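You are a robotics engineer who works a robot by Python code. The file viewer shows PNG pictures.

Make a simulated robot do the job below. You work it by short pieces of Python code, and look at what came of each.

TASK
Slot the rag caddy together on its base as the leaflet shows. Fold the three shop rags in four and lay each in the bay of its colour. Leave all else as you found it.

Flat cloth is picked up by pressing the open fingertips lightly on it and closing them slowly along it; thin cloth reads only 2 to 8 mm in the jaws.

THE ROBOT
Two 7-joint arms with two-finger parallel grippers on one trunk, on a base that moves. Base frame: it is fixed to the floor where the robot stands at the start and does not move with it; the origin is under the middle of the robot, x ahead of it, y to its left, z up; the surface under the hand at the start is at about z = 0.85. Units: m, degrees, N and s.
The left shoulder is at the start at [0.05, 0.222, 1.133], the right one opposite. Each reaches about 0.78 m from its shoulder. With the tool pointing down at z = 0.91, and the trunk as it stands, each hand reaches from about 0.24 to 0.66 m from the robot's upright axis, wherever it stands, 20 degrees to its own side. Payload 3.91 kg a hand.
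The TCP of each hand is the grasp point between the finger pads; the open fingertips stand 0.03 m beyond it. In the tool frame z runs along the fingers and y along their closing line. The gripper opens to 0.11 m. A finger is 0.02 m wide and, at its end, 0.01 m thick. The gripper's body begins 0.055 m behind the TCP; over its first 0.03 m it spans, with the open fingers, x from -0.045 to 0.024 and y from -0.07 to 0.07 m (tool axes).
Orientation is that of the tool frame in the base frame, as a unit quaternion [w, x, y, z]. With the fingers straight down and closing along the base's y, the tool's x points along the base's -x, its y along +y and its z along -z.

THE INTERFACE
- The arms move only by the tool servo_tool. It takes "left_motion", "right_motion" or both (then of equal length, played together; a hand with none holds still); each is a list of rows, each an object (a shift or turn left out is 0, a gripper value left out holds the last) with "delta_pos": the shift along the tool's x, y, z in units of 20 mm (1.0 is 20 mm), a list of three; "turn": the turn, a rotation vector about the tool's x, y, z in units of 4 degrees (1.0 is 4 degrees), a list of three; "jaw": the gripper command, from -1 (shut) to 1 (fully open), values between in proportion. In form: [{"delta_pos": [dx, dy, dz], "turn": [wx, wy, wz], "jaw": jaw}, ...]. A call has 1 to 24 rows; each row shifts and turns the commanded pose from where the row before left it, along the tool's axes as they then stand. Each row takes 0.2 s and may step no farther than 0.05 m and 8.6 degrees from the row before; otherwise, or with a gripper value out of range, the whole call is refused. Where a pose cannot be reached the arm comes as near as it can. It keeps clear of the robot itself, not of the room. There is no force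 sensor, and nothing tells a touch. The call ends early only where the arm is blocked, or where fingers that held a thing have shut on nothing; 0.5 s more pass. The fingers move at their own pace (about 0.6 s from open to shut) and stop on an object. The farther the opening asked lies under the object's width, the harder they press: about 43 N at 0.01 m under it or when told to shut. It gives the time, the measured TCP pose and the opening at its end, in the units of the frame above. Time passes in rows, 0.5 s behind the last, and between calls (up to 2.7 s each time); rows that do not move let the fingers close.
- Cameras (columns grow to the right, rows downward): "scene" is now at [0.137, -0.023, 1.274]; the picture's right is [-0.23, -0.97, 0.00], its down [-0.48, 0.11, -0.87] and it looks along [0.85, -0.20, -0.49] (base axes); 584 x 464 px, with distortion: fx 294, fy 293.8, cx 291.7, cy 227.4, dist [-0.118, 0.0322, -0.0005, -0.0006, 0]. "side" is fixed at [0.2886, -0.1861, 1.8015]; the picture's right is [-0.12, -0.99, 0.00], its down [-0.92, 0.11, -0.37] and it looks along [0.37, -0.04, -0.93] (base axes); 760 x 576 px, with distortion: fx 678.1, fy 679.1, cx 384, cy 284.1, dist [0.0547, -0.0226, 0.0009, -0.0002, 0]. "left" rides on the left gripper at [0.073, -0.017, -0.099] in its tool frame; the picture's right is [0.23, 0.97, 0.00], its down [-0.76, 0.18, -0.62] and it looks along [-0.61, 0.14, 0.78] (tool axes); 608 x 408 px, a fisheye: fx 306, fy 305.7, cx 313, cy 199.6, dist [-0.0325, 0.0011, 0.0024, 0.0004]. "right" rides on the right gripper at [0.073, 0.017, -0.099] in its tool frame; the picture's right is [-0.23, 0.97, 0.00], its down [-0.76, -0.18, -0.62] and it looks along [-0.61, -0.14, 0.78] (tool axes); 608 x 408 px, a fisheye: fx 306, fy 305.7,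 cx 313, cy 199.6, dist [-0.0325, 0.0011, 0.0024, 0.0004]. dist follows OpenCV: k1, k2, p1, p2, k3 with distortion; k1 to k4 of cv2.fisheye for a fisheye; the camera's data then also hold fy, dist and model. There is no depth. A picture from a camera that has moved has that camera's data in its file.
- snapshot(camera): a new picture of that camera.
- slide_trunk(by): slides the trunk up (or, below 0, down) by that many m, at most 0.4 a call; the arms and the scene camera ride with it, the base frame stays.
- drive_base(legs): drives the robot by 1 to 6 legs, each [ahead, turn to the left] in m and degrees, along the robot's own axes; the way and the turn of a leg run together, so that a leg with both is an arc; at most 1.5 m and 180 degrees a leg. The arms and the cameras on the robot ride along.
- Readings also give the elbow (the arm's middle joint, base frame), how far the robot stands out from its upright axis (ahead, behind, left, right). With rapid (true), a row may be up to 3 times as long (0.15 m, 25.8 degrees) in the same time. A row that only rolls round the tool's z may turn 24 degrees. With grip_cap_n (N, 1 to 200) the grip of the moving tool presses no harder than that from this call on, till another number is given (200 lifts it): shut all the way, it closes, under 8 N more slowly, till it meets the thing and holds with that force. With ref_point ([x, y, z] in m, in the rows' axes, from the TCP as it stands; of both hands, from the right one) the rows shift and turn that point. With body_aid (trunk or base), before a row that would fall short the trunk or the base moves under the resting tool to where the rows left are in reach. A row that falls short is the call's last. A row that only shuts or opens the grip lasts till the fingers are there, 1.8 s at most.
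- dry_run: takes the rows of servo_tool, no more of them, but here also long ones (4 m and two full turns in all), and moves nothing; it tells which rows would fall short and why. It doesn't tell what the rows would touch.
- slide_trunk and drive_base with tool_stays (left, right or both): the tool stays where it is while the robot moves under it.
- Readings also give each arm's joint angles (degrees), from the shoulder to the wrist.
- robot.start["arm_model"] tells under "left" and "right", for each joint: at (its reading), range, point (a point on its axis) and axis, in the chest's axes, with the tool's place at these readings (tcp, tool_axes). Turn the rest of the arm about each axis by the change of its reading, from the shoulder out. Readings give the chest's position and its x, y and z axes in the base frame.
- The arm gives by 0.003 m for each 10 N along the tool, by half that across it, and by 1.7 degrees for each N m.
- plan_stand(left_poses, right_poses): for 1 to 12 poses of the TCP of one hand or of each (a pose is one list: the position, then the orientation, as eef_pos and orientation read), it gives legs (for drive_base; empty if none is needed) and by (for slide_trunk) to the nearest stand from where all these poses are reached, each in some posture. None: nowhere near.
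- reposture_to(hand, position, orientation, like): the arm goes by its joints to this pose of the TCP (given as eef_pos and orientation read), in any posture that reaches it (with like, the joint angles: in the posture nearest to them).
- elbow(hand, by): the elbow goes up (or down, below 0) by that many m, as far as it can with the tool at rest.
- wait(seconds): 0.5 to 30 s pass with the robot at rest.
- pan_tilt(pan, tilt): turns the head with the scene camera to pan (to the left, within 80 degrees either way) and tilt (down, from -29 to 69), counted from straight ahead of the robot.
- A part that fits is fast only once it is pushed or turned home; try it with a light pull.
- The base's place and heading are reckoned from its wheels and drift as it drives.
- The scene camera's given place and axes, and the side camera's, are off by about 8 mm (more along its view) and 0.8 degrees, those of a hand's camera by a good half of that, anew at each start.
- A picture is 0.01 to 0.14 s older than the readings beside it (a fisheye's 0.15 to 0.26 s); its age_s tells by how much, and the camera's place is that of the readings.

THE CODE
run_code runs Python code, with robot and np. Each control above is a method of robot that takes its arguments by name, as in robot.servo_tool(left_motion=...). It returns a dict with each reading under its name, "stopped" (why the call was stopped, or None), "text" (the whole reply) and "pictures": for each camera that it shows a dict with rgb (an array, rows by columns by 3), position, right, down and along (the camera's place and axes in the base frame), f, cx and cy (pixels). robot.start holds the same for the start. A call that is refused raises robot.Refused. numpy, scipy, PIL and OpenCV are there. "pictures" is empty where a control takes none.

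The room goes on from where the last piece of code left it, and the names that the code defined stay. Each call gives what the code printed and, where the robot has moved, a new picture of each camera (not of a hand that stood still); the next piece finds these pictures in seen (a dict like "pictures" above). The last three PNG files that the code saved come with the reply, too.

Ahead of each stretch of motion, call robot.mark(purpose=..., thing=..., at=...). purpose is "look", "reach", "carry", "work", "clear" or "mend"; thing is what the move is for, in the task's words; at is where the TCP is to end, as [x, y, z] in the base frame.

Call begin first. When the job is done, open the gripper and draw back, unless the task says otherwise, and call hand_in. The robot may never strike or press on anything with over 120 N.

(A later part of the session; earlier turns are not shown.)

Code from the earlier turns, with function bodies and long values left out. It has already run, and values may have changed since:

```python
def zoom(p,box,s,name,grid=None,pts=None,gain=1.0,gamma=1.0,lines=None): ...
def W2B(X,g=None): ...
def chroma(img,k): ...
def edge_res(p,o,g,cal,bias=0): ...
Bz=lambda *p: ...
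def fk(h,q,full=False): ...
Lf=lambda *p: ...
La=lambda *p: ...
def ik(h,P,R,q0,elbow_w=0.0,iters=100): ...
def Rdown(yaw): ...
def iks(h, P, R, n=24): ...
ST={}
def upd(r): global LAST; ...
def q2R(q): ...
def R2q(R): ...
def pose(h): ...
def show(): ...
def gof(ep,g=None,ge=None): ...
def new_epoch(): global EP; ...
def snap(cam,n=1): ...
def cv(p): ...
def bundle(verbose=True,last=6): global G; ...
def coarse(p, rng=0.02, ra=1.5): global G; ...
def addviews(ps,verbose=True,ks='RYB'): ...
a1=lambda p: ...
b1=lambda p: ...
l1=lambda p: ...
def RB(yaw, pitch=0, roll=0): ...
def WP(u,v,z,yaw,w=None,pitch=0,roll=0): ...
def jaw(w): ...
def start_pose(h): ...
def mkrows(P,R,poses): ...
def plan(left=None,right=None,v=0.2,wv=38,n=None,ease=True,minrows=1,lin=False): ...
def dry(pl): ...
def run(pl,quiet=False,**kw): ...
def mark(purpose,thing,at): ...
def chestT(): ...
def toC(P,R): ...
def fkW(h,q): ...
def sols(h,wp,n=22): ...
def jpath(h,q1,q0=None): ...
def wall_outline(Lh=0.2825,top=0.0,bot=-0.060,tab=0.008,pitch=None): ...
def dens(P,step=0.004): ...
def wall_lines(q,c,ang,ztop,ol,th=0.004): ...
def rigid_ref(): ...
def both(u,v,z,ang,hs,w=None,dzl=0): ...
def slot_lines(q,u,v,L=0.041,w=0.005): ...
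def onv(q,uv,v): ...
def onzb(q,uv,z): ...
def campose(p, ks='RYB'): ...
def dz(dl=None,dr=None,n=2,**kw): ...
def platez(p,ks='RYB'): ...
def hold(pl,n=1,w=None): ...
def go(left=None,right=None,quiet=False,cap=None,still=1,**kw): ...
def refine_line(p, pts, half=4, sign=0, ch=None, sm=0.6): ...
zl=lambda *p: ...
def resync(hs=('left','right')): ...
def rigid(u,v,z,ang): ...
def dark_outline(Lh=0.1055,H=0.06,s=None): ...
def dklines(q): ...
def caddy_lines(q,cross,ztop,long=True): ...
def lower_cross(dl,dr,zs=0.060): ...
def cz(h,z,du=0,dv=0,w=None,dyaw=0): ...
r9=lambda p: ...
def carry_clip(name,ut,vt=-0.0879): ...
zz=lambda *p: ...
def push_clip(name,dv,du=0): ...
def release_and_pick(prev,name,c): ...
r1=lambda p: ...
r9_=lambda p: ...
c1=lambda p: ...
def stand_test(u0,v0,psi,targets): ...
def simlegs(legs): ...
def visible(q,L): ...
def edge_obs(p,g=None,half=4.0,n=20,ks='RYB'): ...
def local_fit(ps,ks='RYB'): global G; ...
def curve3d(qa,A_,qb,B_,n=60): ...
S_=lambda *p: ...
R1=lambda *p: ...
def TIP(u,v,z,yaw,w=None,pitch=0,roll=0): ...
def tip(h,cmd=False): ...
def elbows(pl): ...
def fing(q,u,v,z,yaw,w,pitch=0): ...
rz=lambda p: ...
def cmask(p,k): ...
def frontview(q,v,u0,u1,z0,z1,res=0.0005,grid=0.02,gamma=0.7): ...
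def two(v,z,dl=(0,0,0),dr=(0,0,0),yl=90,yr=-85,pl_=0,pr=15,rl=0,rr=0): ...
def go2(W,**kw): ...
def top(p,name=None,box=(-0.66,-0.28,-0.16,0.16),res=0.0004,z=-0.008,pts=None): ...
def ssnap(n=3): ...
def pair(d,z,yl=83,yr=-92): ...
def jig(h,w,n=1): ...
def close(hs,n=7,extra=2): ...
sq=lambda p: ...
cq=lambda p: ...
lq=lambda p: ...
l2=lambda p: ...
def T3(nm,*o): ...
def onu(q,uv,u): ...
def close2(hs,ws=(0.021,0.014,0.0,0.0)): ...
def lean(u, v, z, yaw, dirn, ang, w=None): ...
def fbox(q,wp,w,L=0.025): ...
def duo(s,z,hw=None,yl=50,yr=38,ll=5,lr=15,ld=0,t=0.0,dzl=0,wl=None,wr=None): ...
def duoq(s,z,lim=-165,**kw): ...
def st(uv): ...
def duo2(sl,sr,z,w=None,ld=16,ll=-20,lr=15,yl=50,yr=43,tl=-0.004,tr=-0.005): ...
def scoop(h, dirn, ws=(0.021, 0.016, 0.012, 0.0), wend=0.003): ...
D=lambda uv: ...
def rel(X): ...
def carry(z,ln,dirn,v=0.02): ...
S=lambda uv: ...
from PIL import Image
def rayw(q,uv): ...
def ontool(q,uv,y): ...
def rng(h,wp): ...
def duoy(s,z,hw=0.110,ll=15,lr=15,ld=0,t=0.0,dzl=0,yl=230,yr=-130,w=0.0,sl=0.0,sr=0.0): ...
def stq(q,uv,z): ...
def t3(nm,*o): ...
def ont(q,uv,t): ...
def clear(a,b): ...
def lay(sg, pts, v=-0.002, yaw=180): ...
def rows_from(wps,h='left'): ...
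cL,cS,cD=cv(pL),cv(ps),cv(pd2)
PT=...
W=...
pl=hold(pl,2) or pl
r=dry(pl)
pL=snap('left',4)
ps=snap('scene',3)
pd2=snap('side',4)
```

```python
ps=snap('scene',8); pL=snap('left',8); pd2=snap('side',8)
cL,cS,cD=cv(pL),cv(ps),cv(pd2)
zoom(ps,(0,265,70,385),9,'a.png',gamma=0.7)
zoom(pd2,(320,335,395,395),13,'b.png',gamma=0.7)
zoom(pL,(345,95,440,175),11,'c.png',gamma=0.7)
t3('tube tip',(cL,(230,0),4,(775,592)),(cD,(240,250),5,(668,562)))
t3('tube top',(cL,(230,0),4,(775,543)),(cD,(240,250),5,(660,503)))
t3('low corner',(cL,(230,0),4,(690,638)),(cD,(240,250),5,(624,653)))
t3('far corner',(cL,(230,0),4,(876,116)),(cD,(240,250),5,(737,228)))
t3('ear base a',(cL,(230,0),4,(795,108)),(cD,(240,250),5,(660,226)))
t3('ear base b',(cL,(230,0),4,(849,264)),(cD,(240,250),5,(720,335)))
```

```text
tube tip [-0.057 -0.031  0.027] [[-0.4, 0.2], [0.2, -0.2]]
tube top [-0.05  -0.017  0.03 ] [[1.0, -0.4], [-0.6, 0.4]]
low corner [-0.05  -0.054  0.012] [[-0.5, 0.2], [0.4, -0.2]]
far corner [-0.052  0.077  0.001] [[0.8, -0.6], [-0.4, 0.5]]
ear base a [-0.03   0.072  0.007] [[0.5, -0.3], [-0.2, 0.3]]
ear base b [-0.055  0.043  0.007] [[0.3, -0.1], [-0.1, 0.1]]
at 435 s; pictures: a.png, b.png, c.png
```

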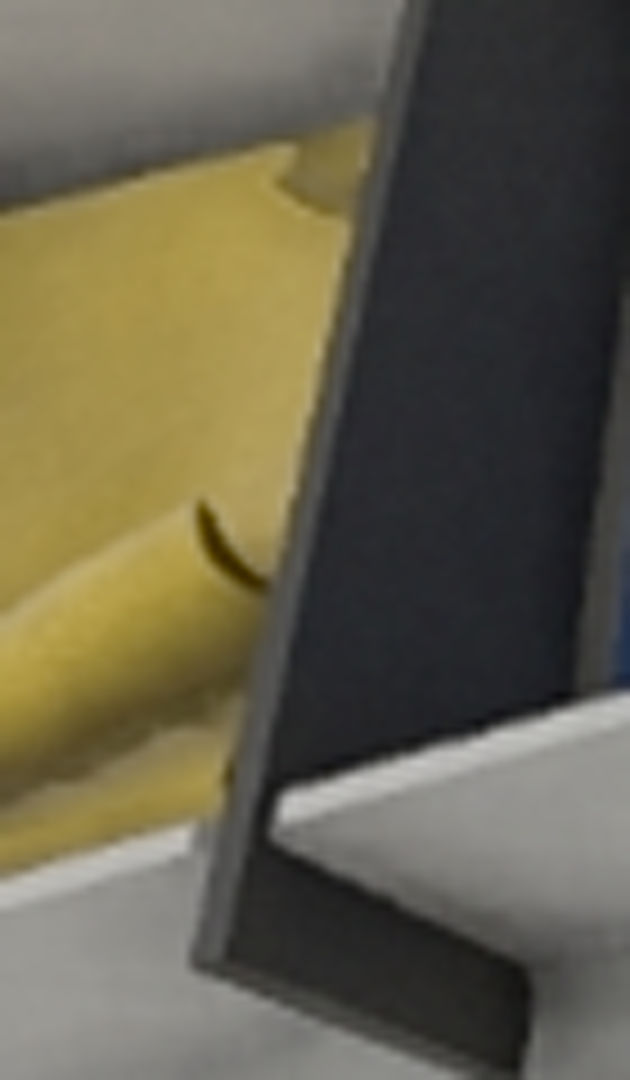

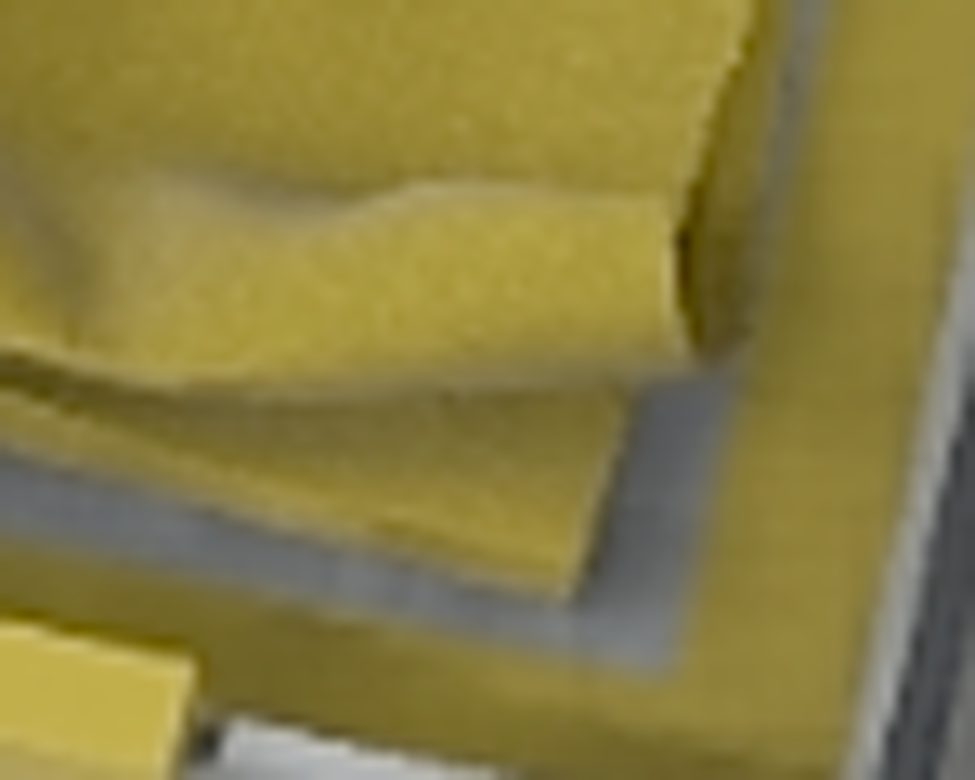

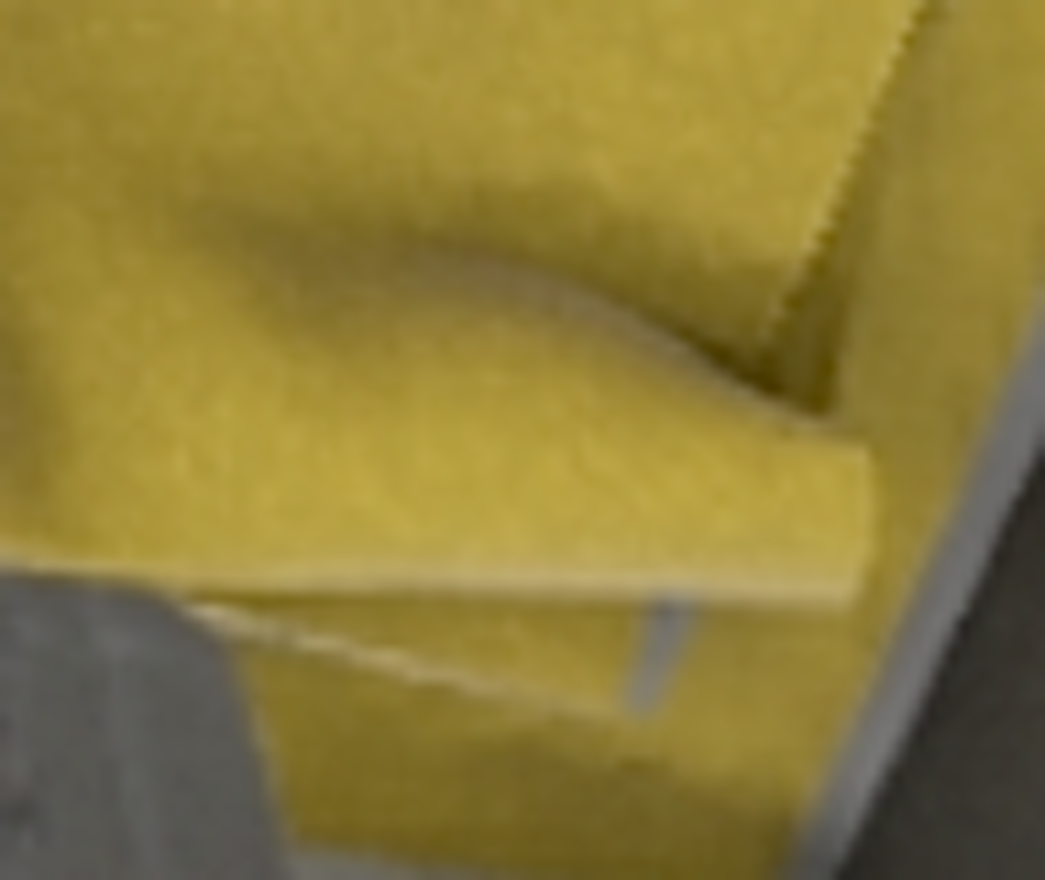

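```python
dn=(0.8,-0.6)
E1=[lean(0.02,0.012,0.10,197,(1,0),8,0.012),lean(-0.012,0.031,0.052,215,dn,7,0.0),lean(-0.021,0.039,0.014,221,dn,6,0.0)]
E2=[lean(-0.028,0.045,0.0095,221,dn,6,0.0),lean(-0.037,0.053,0.0085,221,dn,6,0.0),lean(-0.044,0.059,0.0075,221,dn,6,0.0),lean(-0.0475,0.062,0.0048,221,dn,6,0.0),lean(-0.048,0.0625,0.0018,221,dn,6,0.0),lean(-0.048,0.0625,0.0018,221,dn,6,0.0),lean(-0.048,0.062,0.012,221,dn,6,0.0),lean(-0.046,0.055,0.028,226,(1,-0.2),6,0.0)]
E3=[lean(-0.042,0.035,0.036,245,(0.8,0.6),8,0.0)]
pl1=plan(left=E1,v=0.14,wv=35)
plall={'left':pl1['left']+E2+E3}
print(len(plall['left']))
r=robot.dry_run(left_motion=rows_from(plall['left']))
print(r['text'][:400])
for wp in E2[3:5]:
    p,R=wp[0],wp[1]
    pts=[p+R@np.array([x,y,z]) for x in (-0.01,0.01) for y,z in ((-0.011,0.03),(0.011,0.03),(-0.021,-0.03),(0.021,-0.03))]
    print(np.array([W2B(x) for x in pts]).reshape(-1,3).round(3))
print([(int(a),[int(x) for x in b]) for a,b in sols('left',E2[4])][:6])
```

```text
17
every row is in reach
[[-0.046  0.047  0.004]
 [-0.062  0.062  0.006]
 [-0.033  0.037  0.062]
 [-0.065  0.064  0.067]
 [-0.033  0.062  0.004]
 [-0.049  0.077  0.006]
 [-0.02   0.052  0.062]
 [-0.052  0.079  0.067]]
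[[-0.046  0.048  0.001]
 [-0.063  0.062  0.003]
 [-0.034  0.037  0.059]
 [-0.065  0.065  0.064]
 [-0.033  0.063  0.001]
 [-0.05   0.077  0.003]
 [-0.021  0.053  0.059]
 [-0.052  0.08   0.064]]
[(50, [-4, 50, 19, 122, -117, 113, 78]), (60, [-9, 59, 18, 122, -111, 105, 82]), (70, [-15, 67, 19, 122, -106, 97, 85]), (80, [-25, 75, 23, 122, -102, 88, 87]), (90, [-50, 82, 42, 122, -97, 79, 88]), (90, [129, 97, -137, 122, -97, 79, 88])]
at 435 s; pictures: scene, side
```

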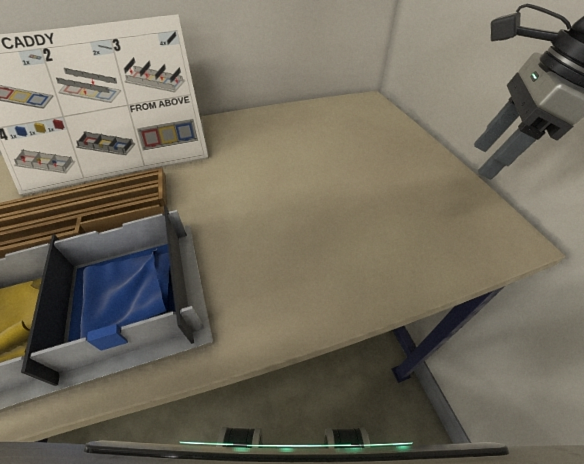

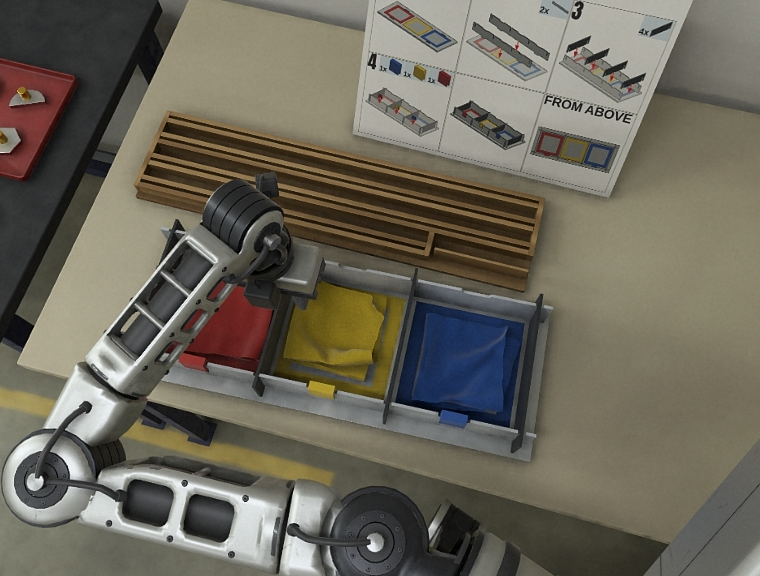

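```python
mark('work','yellow rag',[-0.048,0.062,0.002])
pl={'left':plall['left']+[plall['left'][-1]]*2}
run(pl)
pL=snap('left',4); ps=snap('scene',4); pd2=snap('side',4)
zoom(pd2,(260,260,430,410),6,'b.png',gamma=0.7)
zoom(pL,(100,0,520,280),2.5,'c.png',gamma=0.7)
zoom(ps,(0,245,90,385),7,'a.png',gamma=0.7)
```

```text
Traceback (most recent call last):
  File "code214", line 3, in <module>
    run(pl)
    ~~~^^^^
  File "code15", line 60, in run
    r=upd(robot.servo_tool(**k,**kw))
          ~~~~~~~~~~~~~~~~^^^^^^^^^^
Refused: row 17 steps farther than a row can; nothing moved
at 435 s; pictures: scene, side
```

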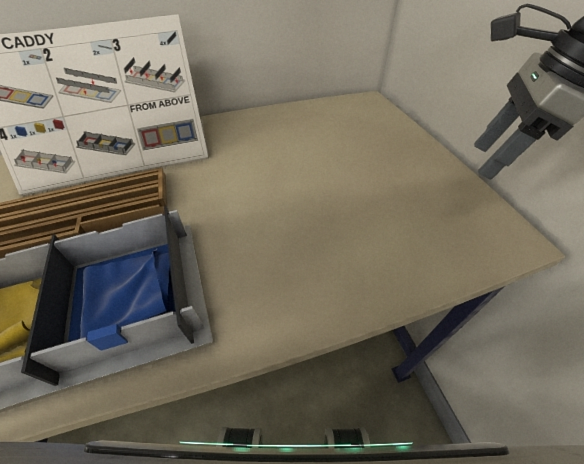

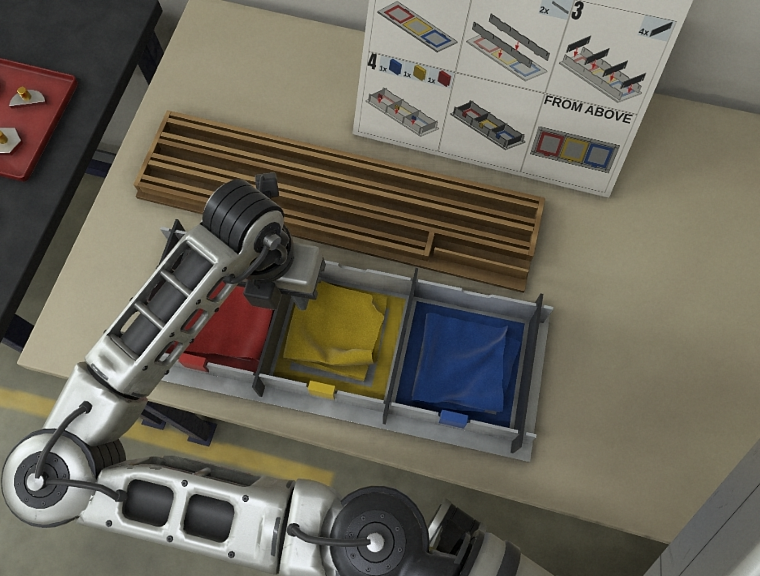

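```python
E3=[lean(-0.045,0.048,0.033,233,(1,0.05),6.5,0.0),lean(-0.043,0.040,0.035,240,(0.93,0.36),7,0.0),lean(-0.042,0.033,0.035,247,(0.8,0.6),8,0.0)]
pl={'left':pl1['left']+E2+E3+[E3[-1]]}
mark('work','yellow rag',[-0.048,0.062,0.002])
run(pl)
pL=snap('left',4); ps=snap('scene',4); pd2=snap('side',4)
zoom(pd2,(260,260,430,410),6,'b.png',gamma=0.7)
zoom(pL,(100,0,520,280),2.5,'c.png',gamma=0.7)
zoom(ps,(0,245,90,385),7,'a.png',gamma=0.7)
```

```text
left B [-0.038  0.034  0.066] err mm [ 0.7 -1.7  1.4] rot(tool) [ 0.43 -0.1  -0.35] w 0.0 q [82, 97, -86, 122, -83, 86, 112] t 439.3
at 439 s; pictures: scene, left, side, b.png, c.png, a.png
```

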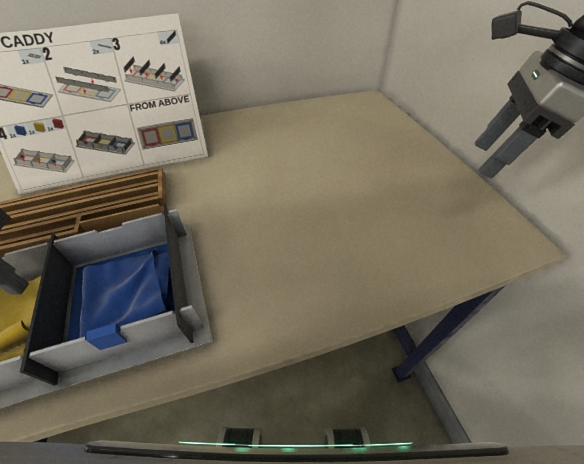

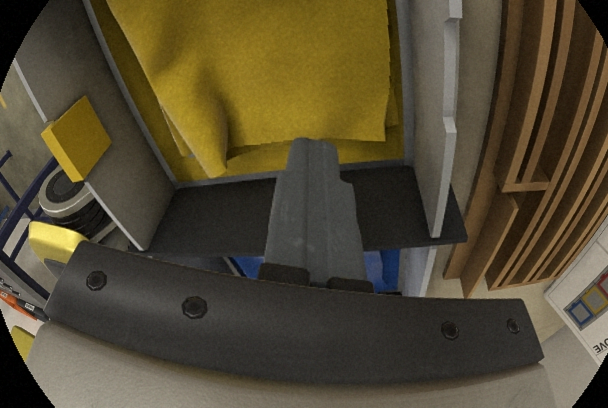

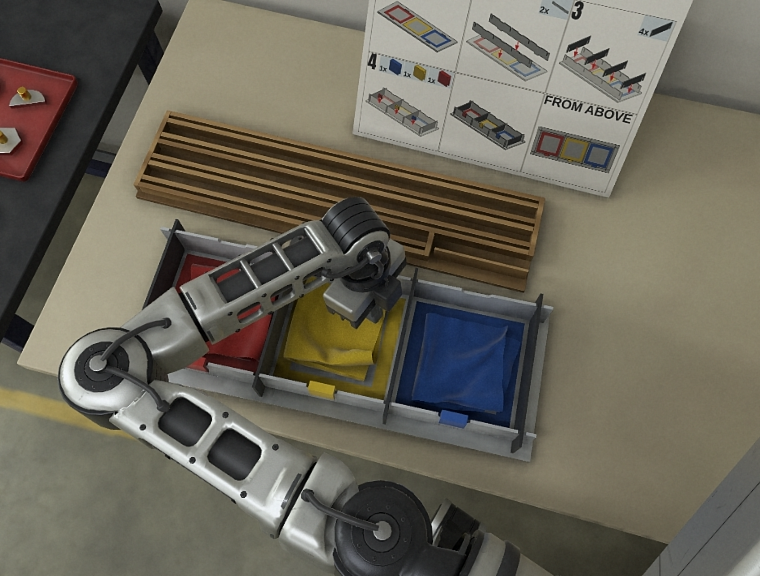

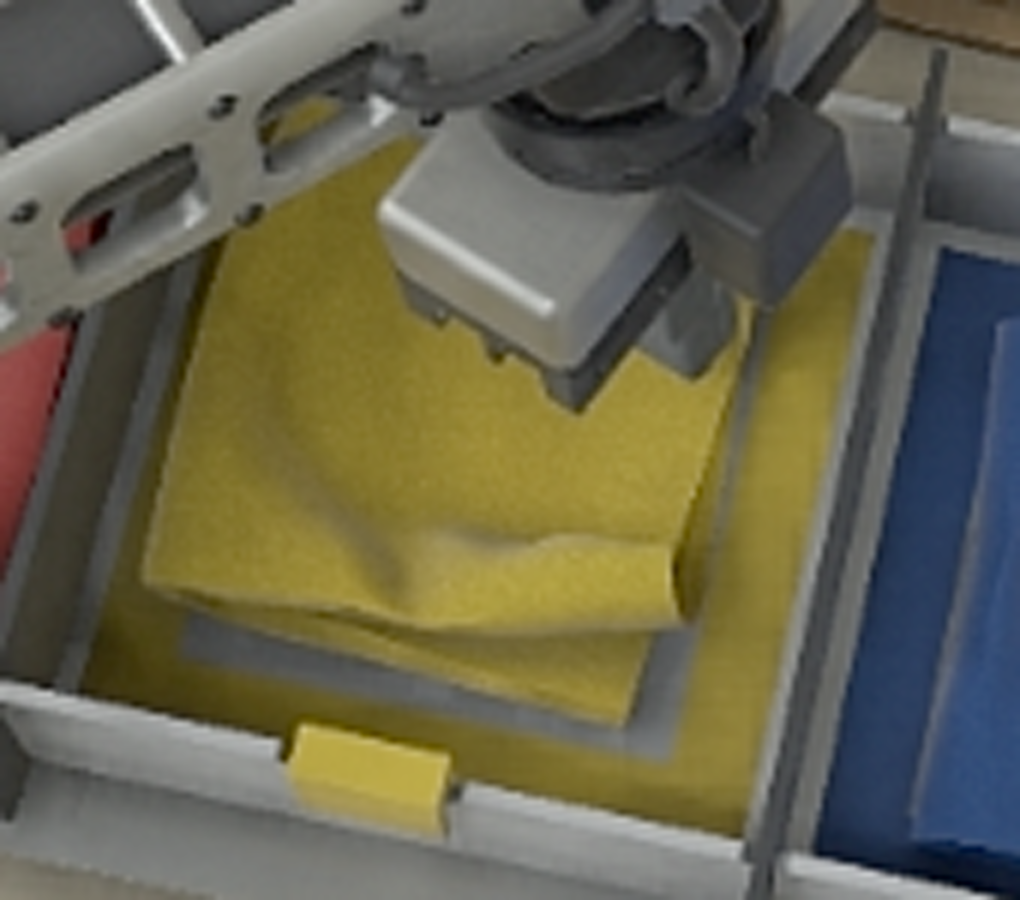

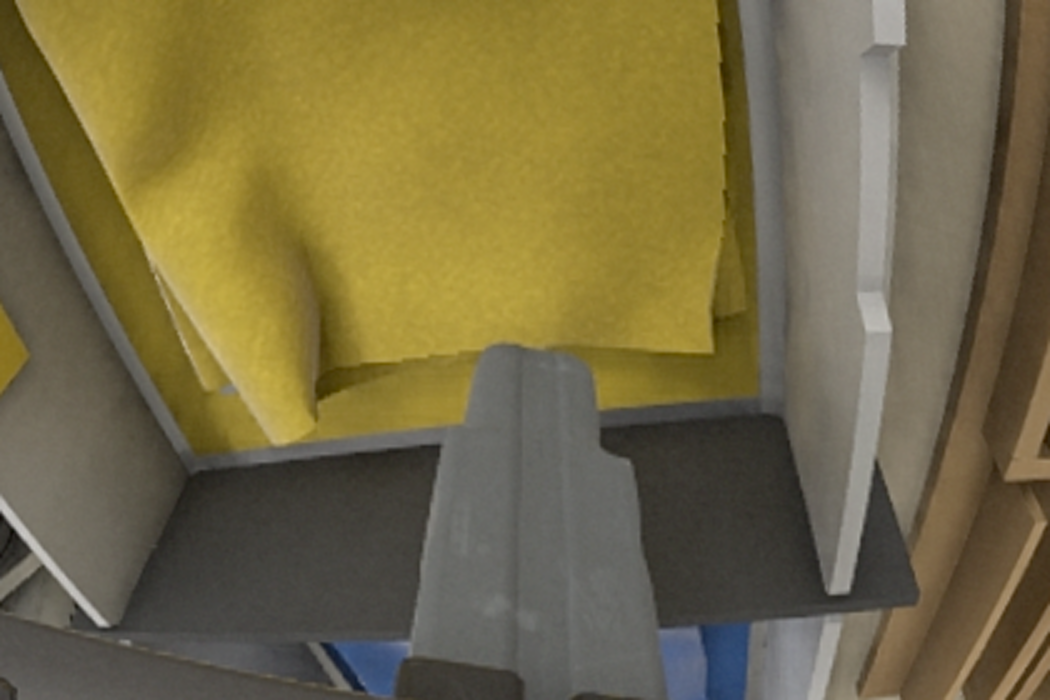

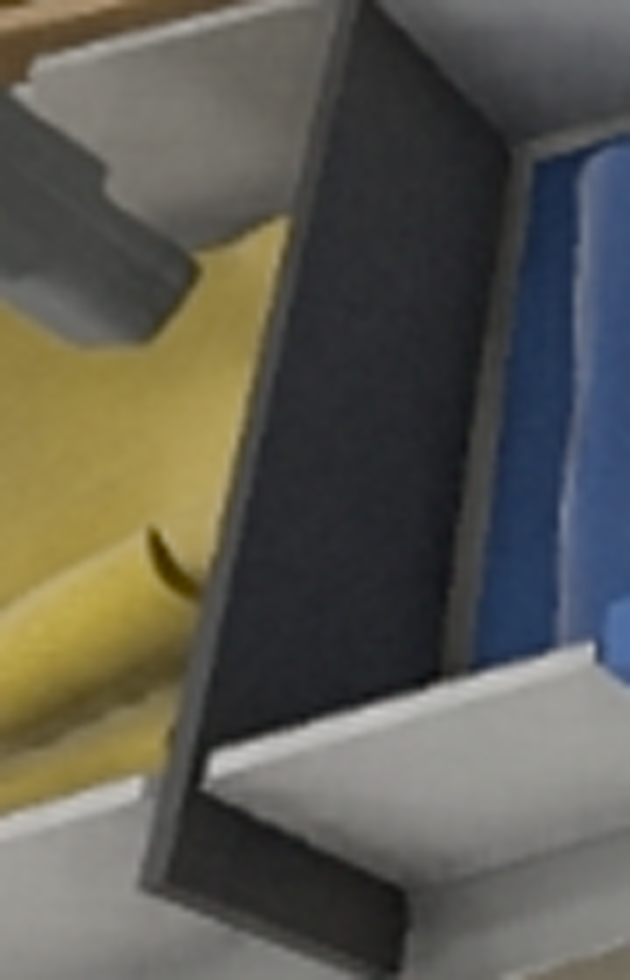

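```python
al=np.radians(12); yw=275
cdir=np.array([np.cos(np.radians(yw)),-np.sin(np.radians(yw))])
def pin(w,dz=0.0,A=np.array([-0.032,0.026]),zA=0.0012,yaw=yw):
    c=A-cdir*(w/2+0.01)*np.cos(al)
    return lean(c[0],c[1],zA+dz+(w/2+0.01)*np.sin(al),yaw,cdir,12,w)
S1=[lean(-0.040,0.026,0.033,254,(0.6,0.8),9,0.012),lean(-0.037,0.019,0.029,261,(0.4,0.92),10,0.012),lean(-0.035,0.013,0.023,268,(0.2,0.98),11,0.012),pin(0.012,0.010),pin(0.012,0.003),pin(0.012,0.0),pin(0.012,-0.0003)]
S2=[pin(w,-0.0003) for w in (0.02,0.028,0.036,0.044,0.052,0.06,0.066)]+[pin(0.066,-0.0003)]
pl={'left':S1+S2+[S2[-1]]}
r=dry(pl)
if 'short' not in r['text']:
    mark('work','yellow rag',[-0.036,-0.016,0.01])
    run(pl)
print((tip('left')*1000).round(1),(tip('left',True)*1000).round(1))
pL=snap('left',4); ps=snap('scene',4); pd2=snap('side',4)
zoom(pL,(100,0,520,280),2.5,'c.png',gamma=0.7)
zoom(ps,(0,245,90,385),7,'a.png',gamma=0.7)
```

```text
16 rows; every row is in reach
left B [-0.035 -0.012  0.041] err mm [ 0.4 -2.3  1.5] rot(tool) [-0.18  0.33 -0.17] w 0.066 q [78, 98, -88, 127, -85, 88, 145] t 442.6
[-35.1 -18.1  11.3] [-35.7 -15.9   9.8]
at 443 s; pictures: scene, left, side, c.png, a.png
```

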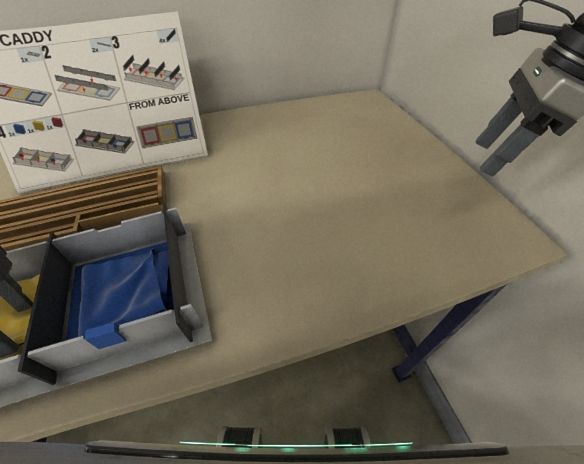

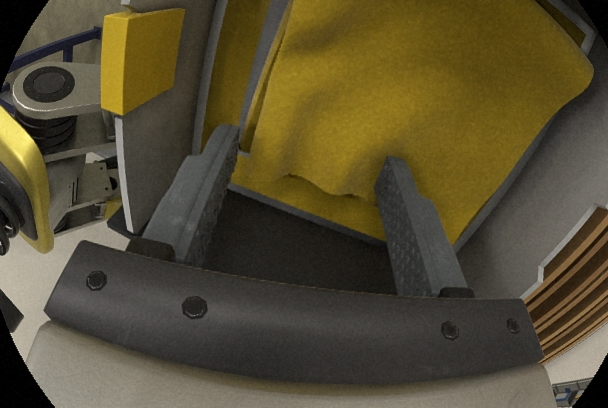

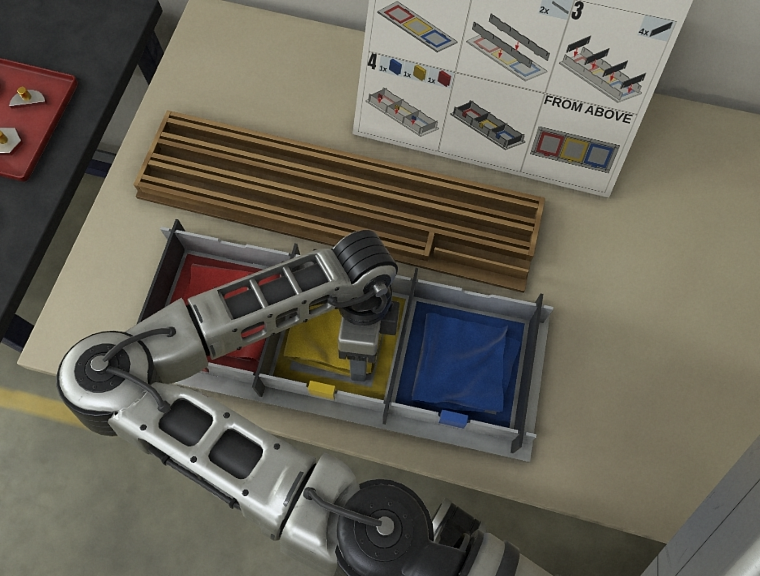

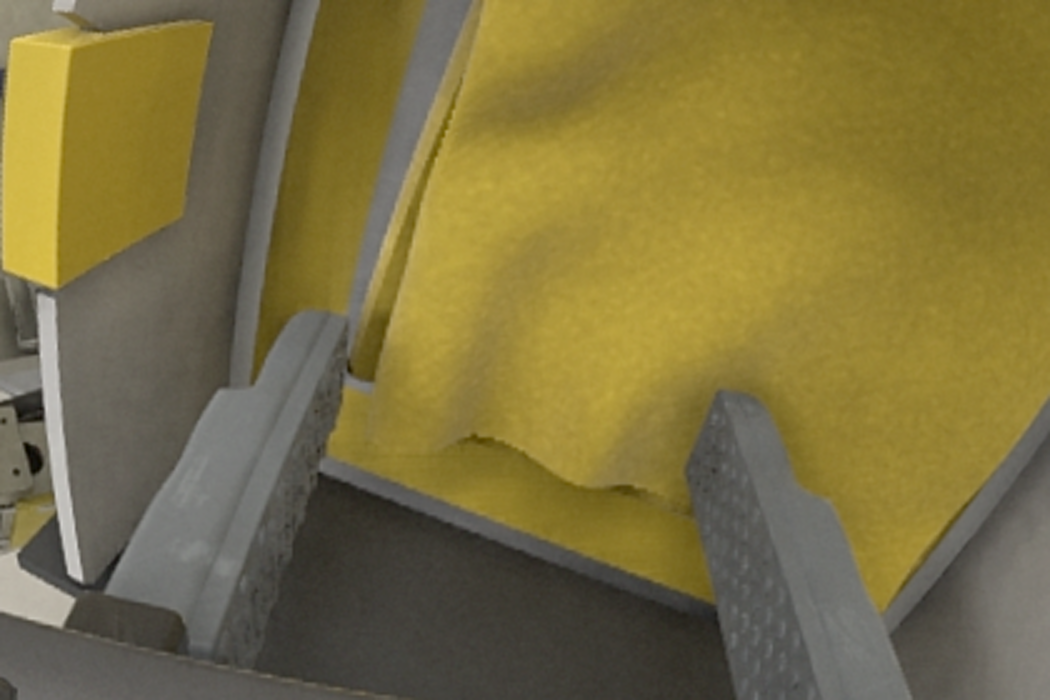

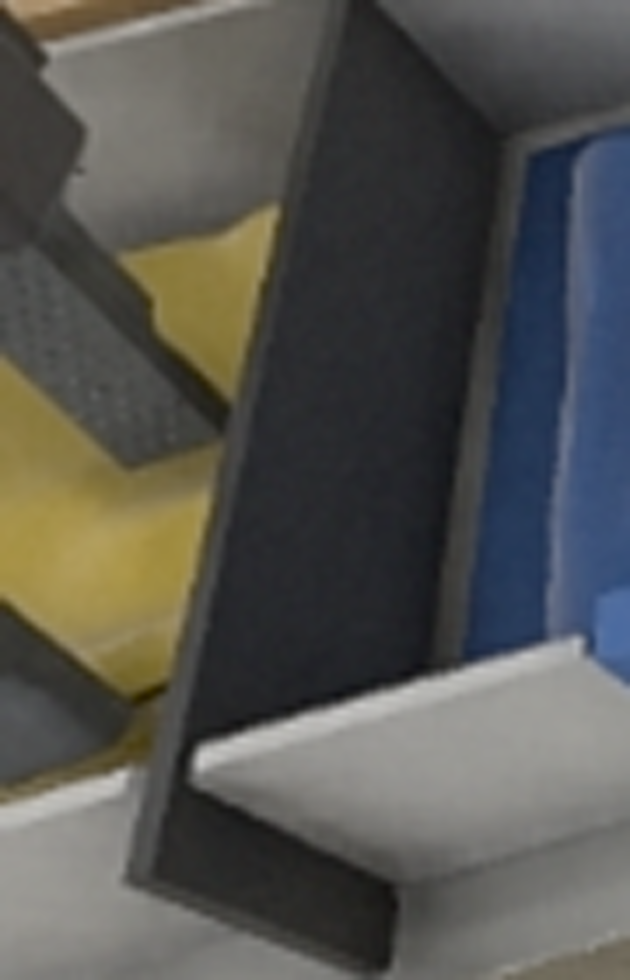

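```python
W=[lean(-0.0357,-0.017,0.035,275,cdir,11,0.066),lean(-0.033,-0.016,0.085,272,(0.4,0.9),10,0.066),lean(0.01,-0.012,0.15,258,(0.9,0.4),10,0.066),lean(0.10,-0.02,0.19,235,(1,0),10,0.066)]
pl=plan(left=W,v=0.15,wv=35)
pl=hold(pl,2) or pl
r=dry(pl)
if 'short' not in r['text']:
    mark('clear','yellow rag',[0.10,-0.02,0.19])
    run(pl)
pL=snap('left',6); ps=snap('scene',6); pd2=snap('side',8)
zoom(pd2,(240,250,560,470),4,'b.png',gamma=0.7)
top(pd2,'a.png',box=(-0.11,0.11,-0.11,0.11),res=0.00022,z=0.008)
Image.fromarray(np.clip(pL['rgb'],0,255).astype(np.uint8)).resize((1216,816),Image.LANCZOS).save('c.png')
```

```text
12 rows; every row is in reach
left B [ 0.105 -0.022  0.222] err mm [-0.1 -2.1  2.1] rot(tool) [ 0.1   0.23 -0.27] w 0.066 q [77, 122, -56, 110, -65, 106, 72] t 445.2
at 445 s; pictures: scene, left, side, b.png, a.png, c.png
```

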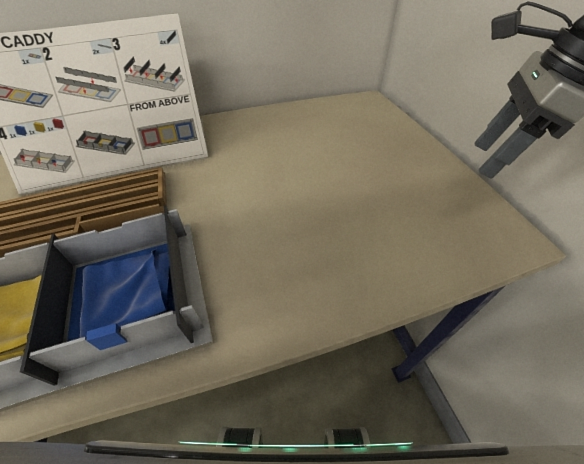

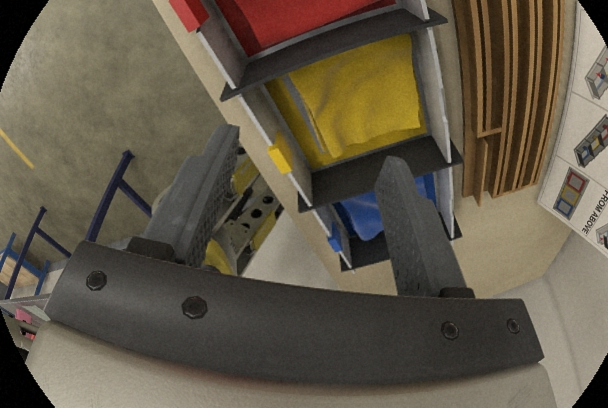

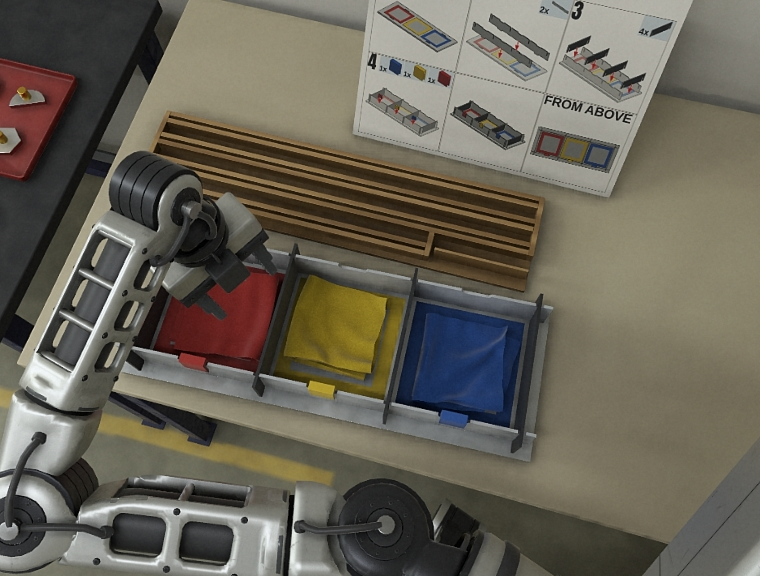

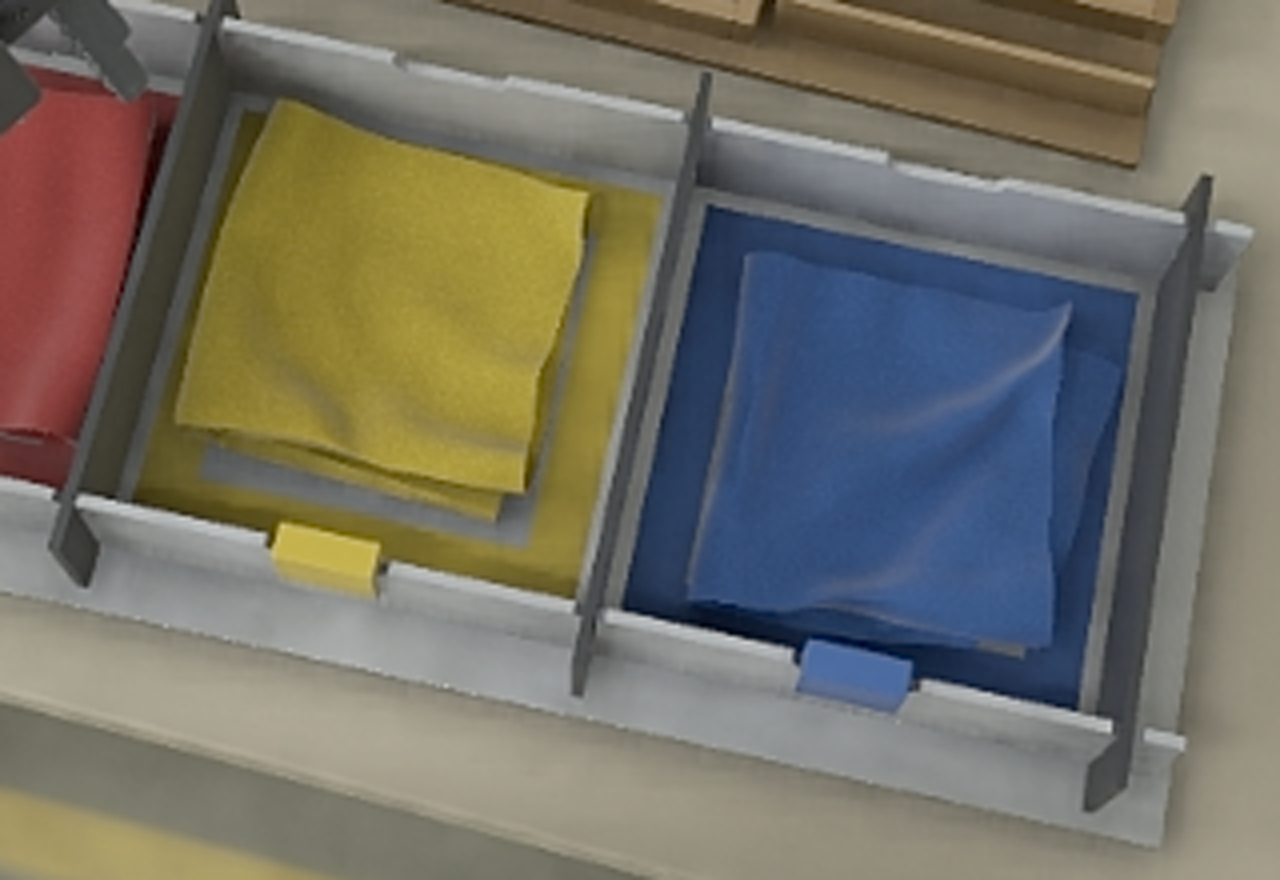

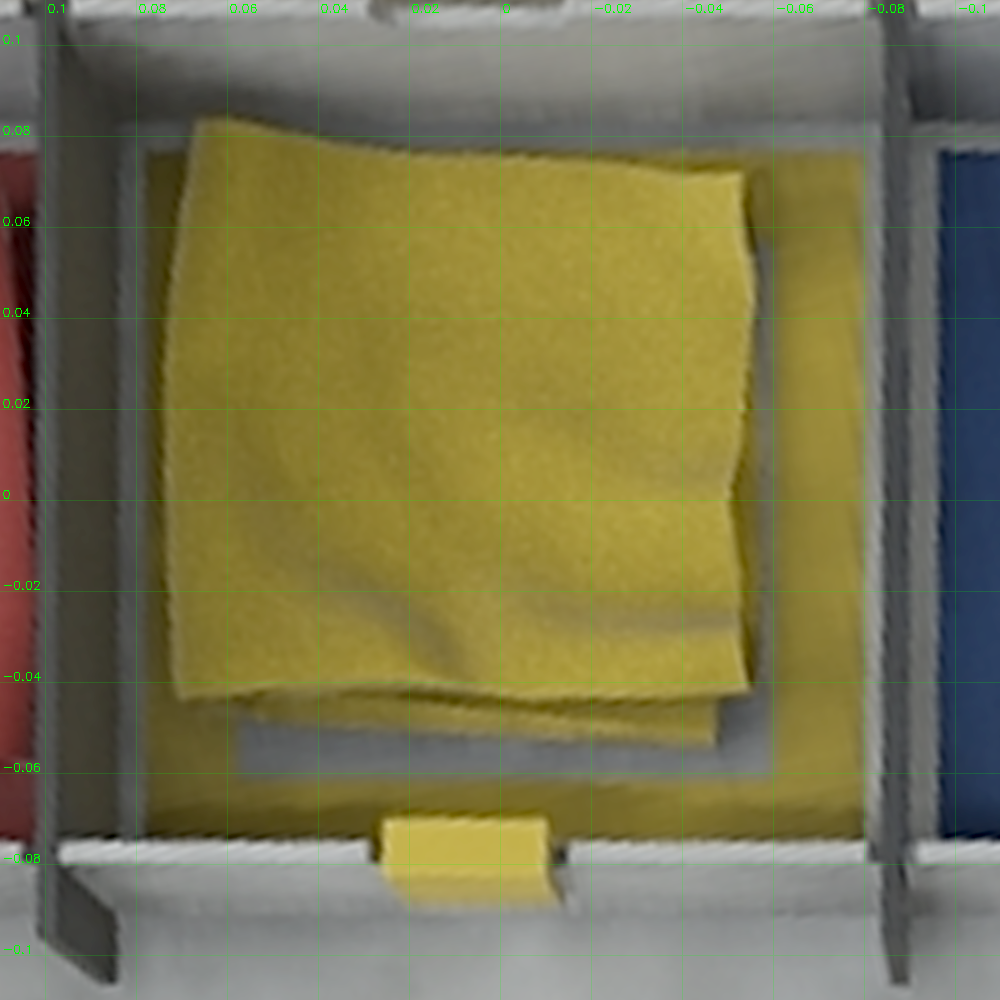

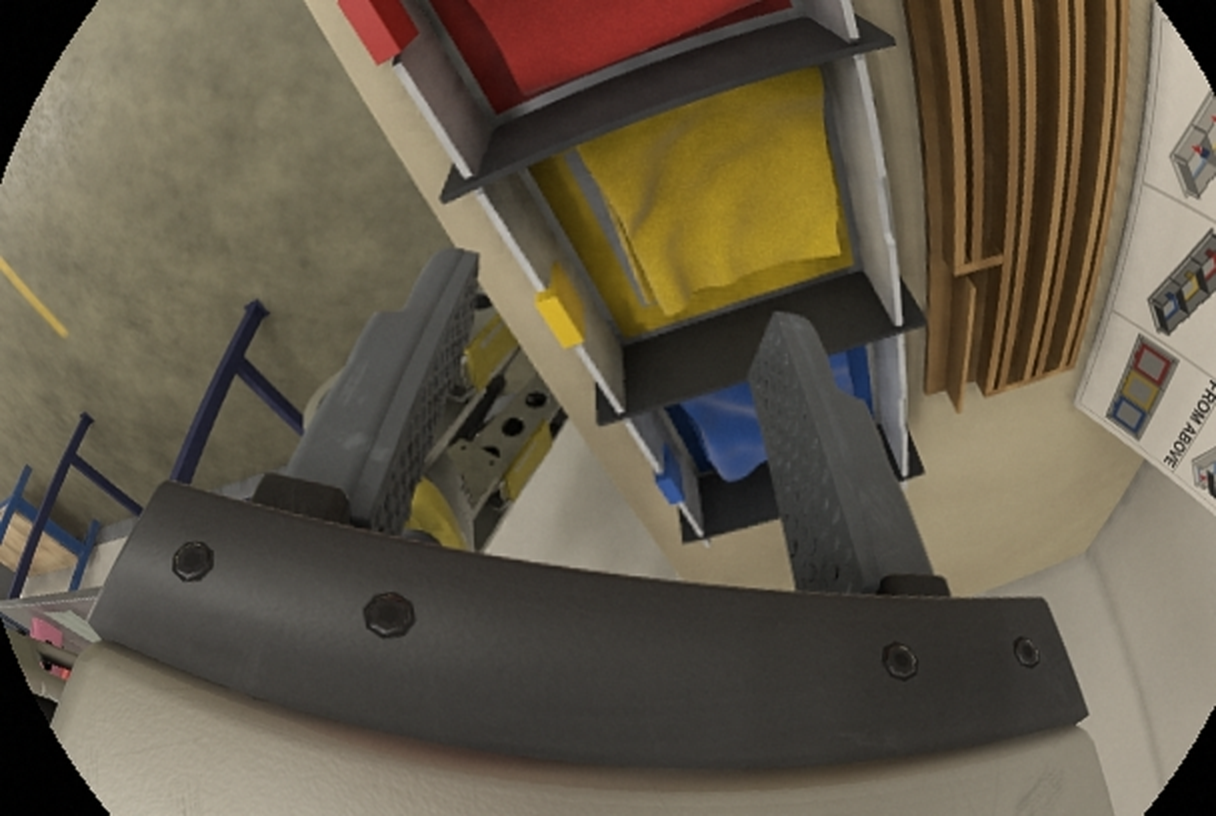

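```python
pd2=snap('side',12); ps=snap('scene',12)
s0=robot.start['pictures']['side']['rgb']
im=np.hstack([np.clip(s0,0,255).astype(np.uint8),np.clip(pd2['rgb'],0,255).astype(np.uint8)])
Image.fromarray(im).save('a.png')
top(pd2,'b.png',box=(-0.30,0.30,-0.12,0.12),res=0.0004,z=0.008)
top(ps,'c.png',box=(-0.275,-0.08,-0.10,0.10),res=0.0002,z=0.006)
print({k:ST[k] for k in ('left_gripper_width','right_gripper_width','t','robot x, y, heading')})
```

```text
{'left_gripper_width': 0.066, 'right_gripper_width': 0.0597, 't': 445.2, 'robot x, y, heading': [0.1226, -0.326, -39.7]}
at 445 s; pictures: a.png, b.png, c.png
```

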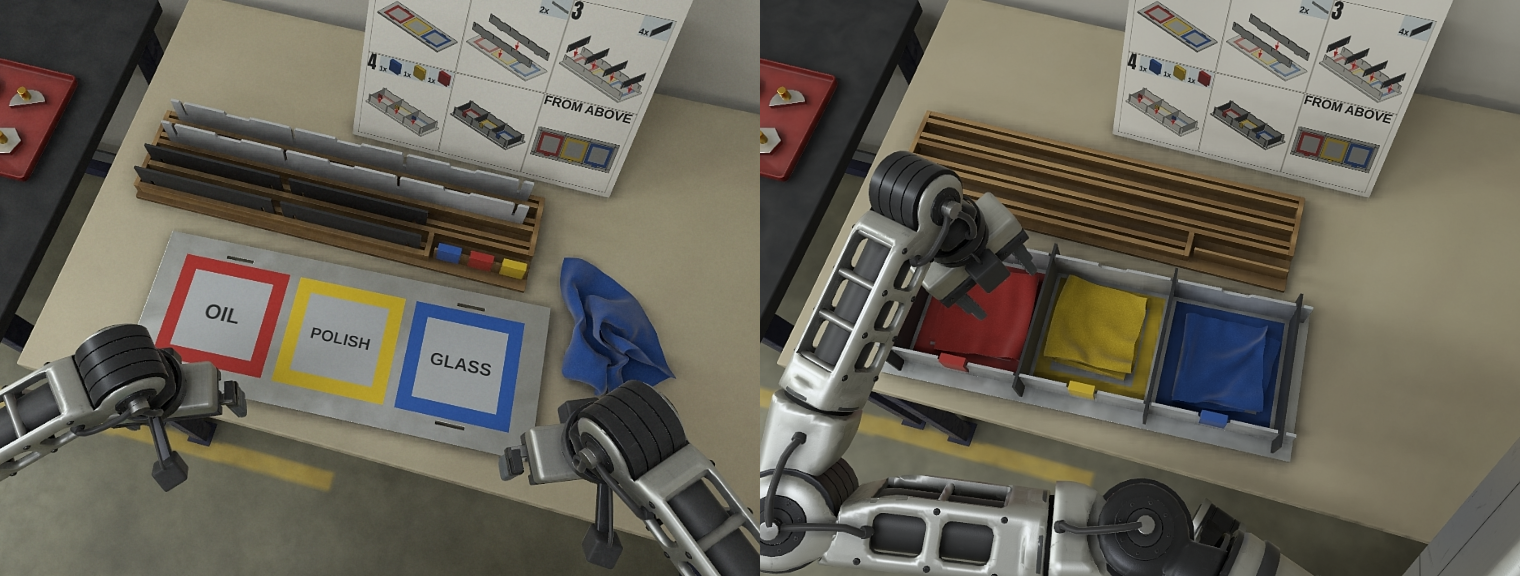

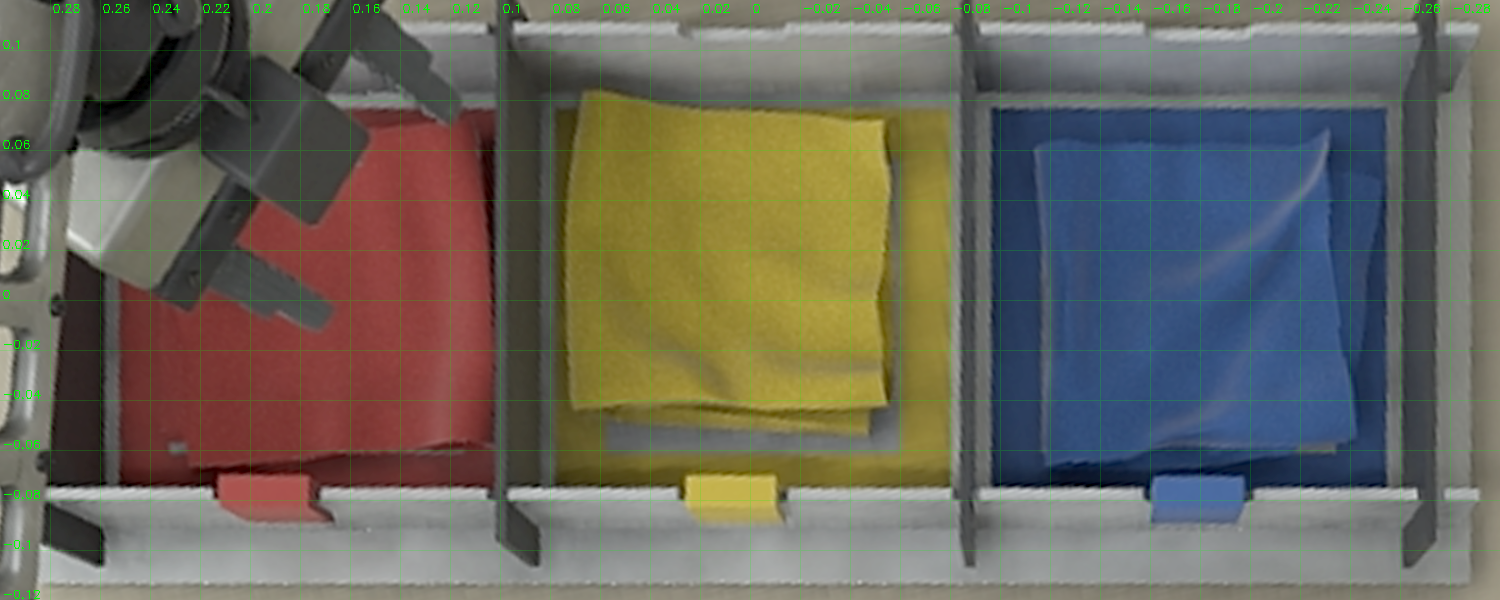

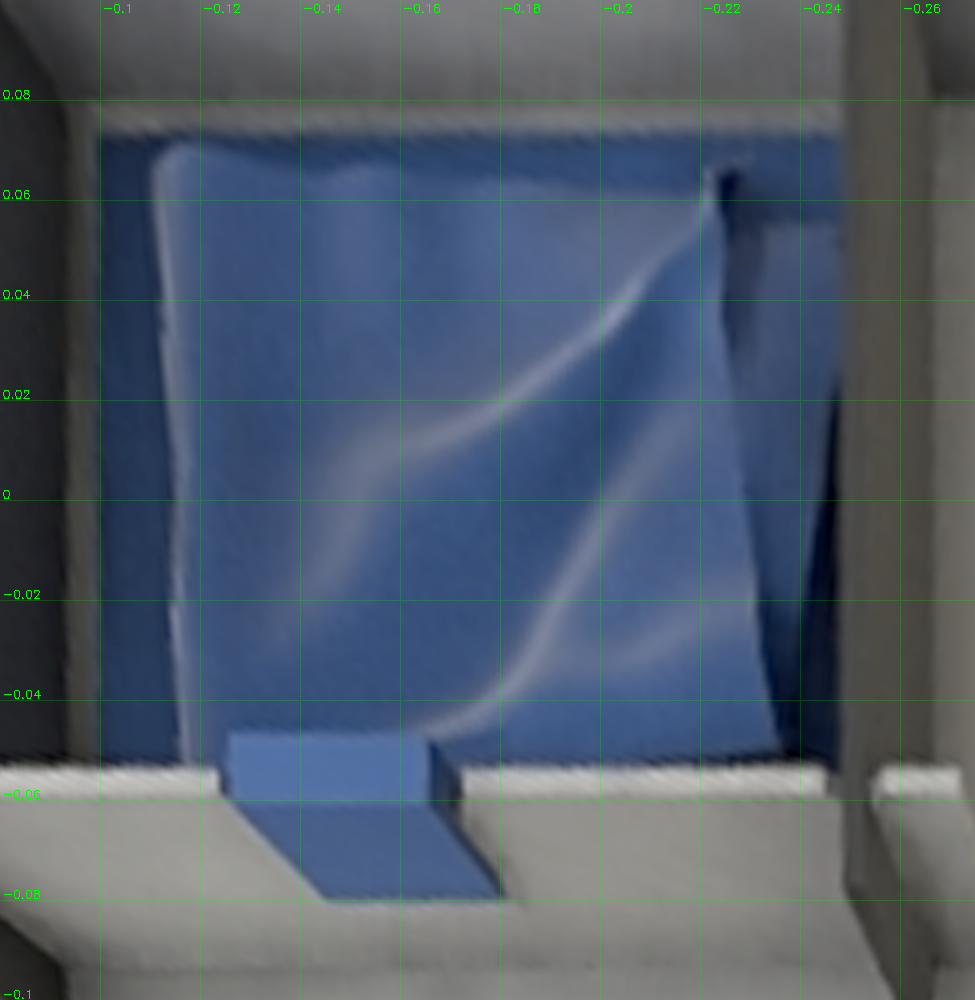

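Request:
hand_in()

```text
Handed in.
```

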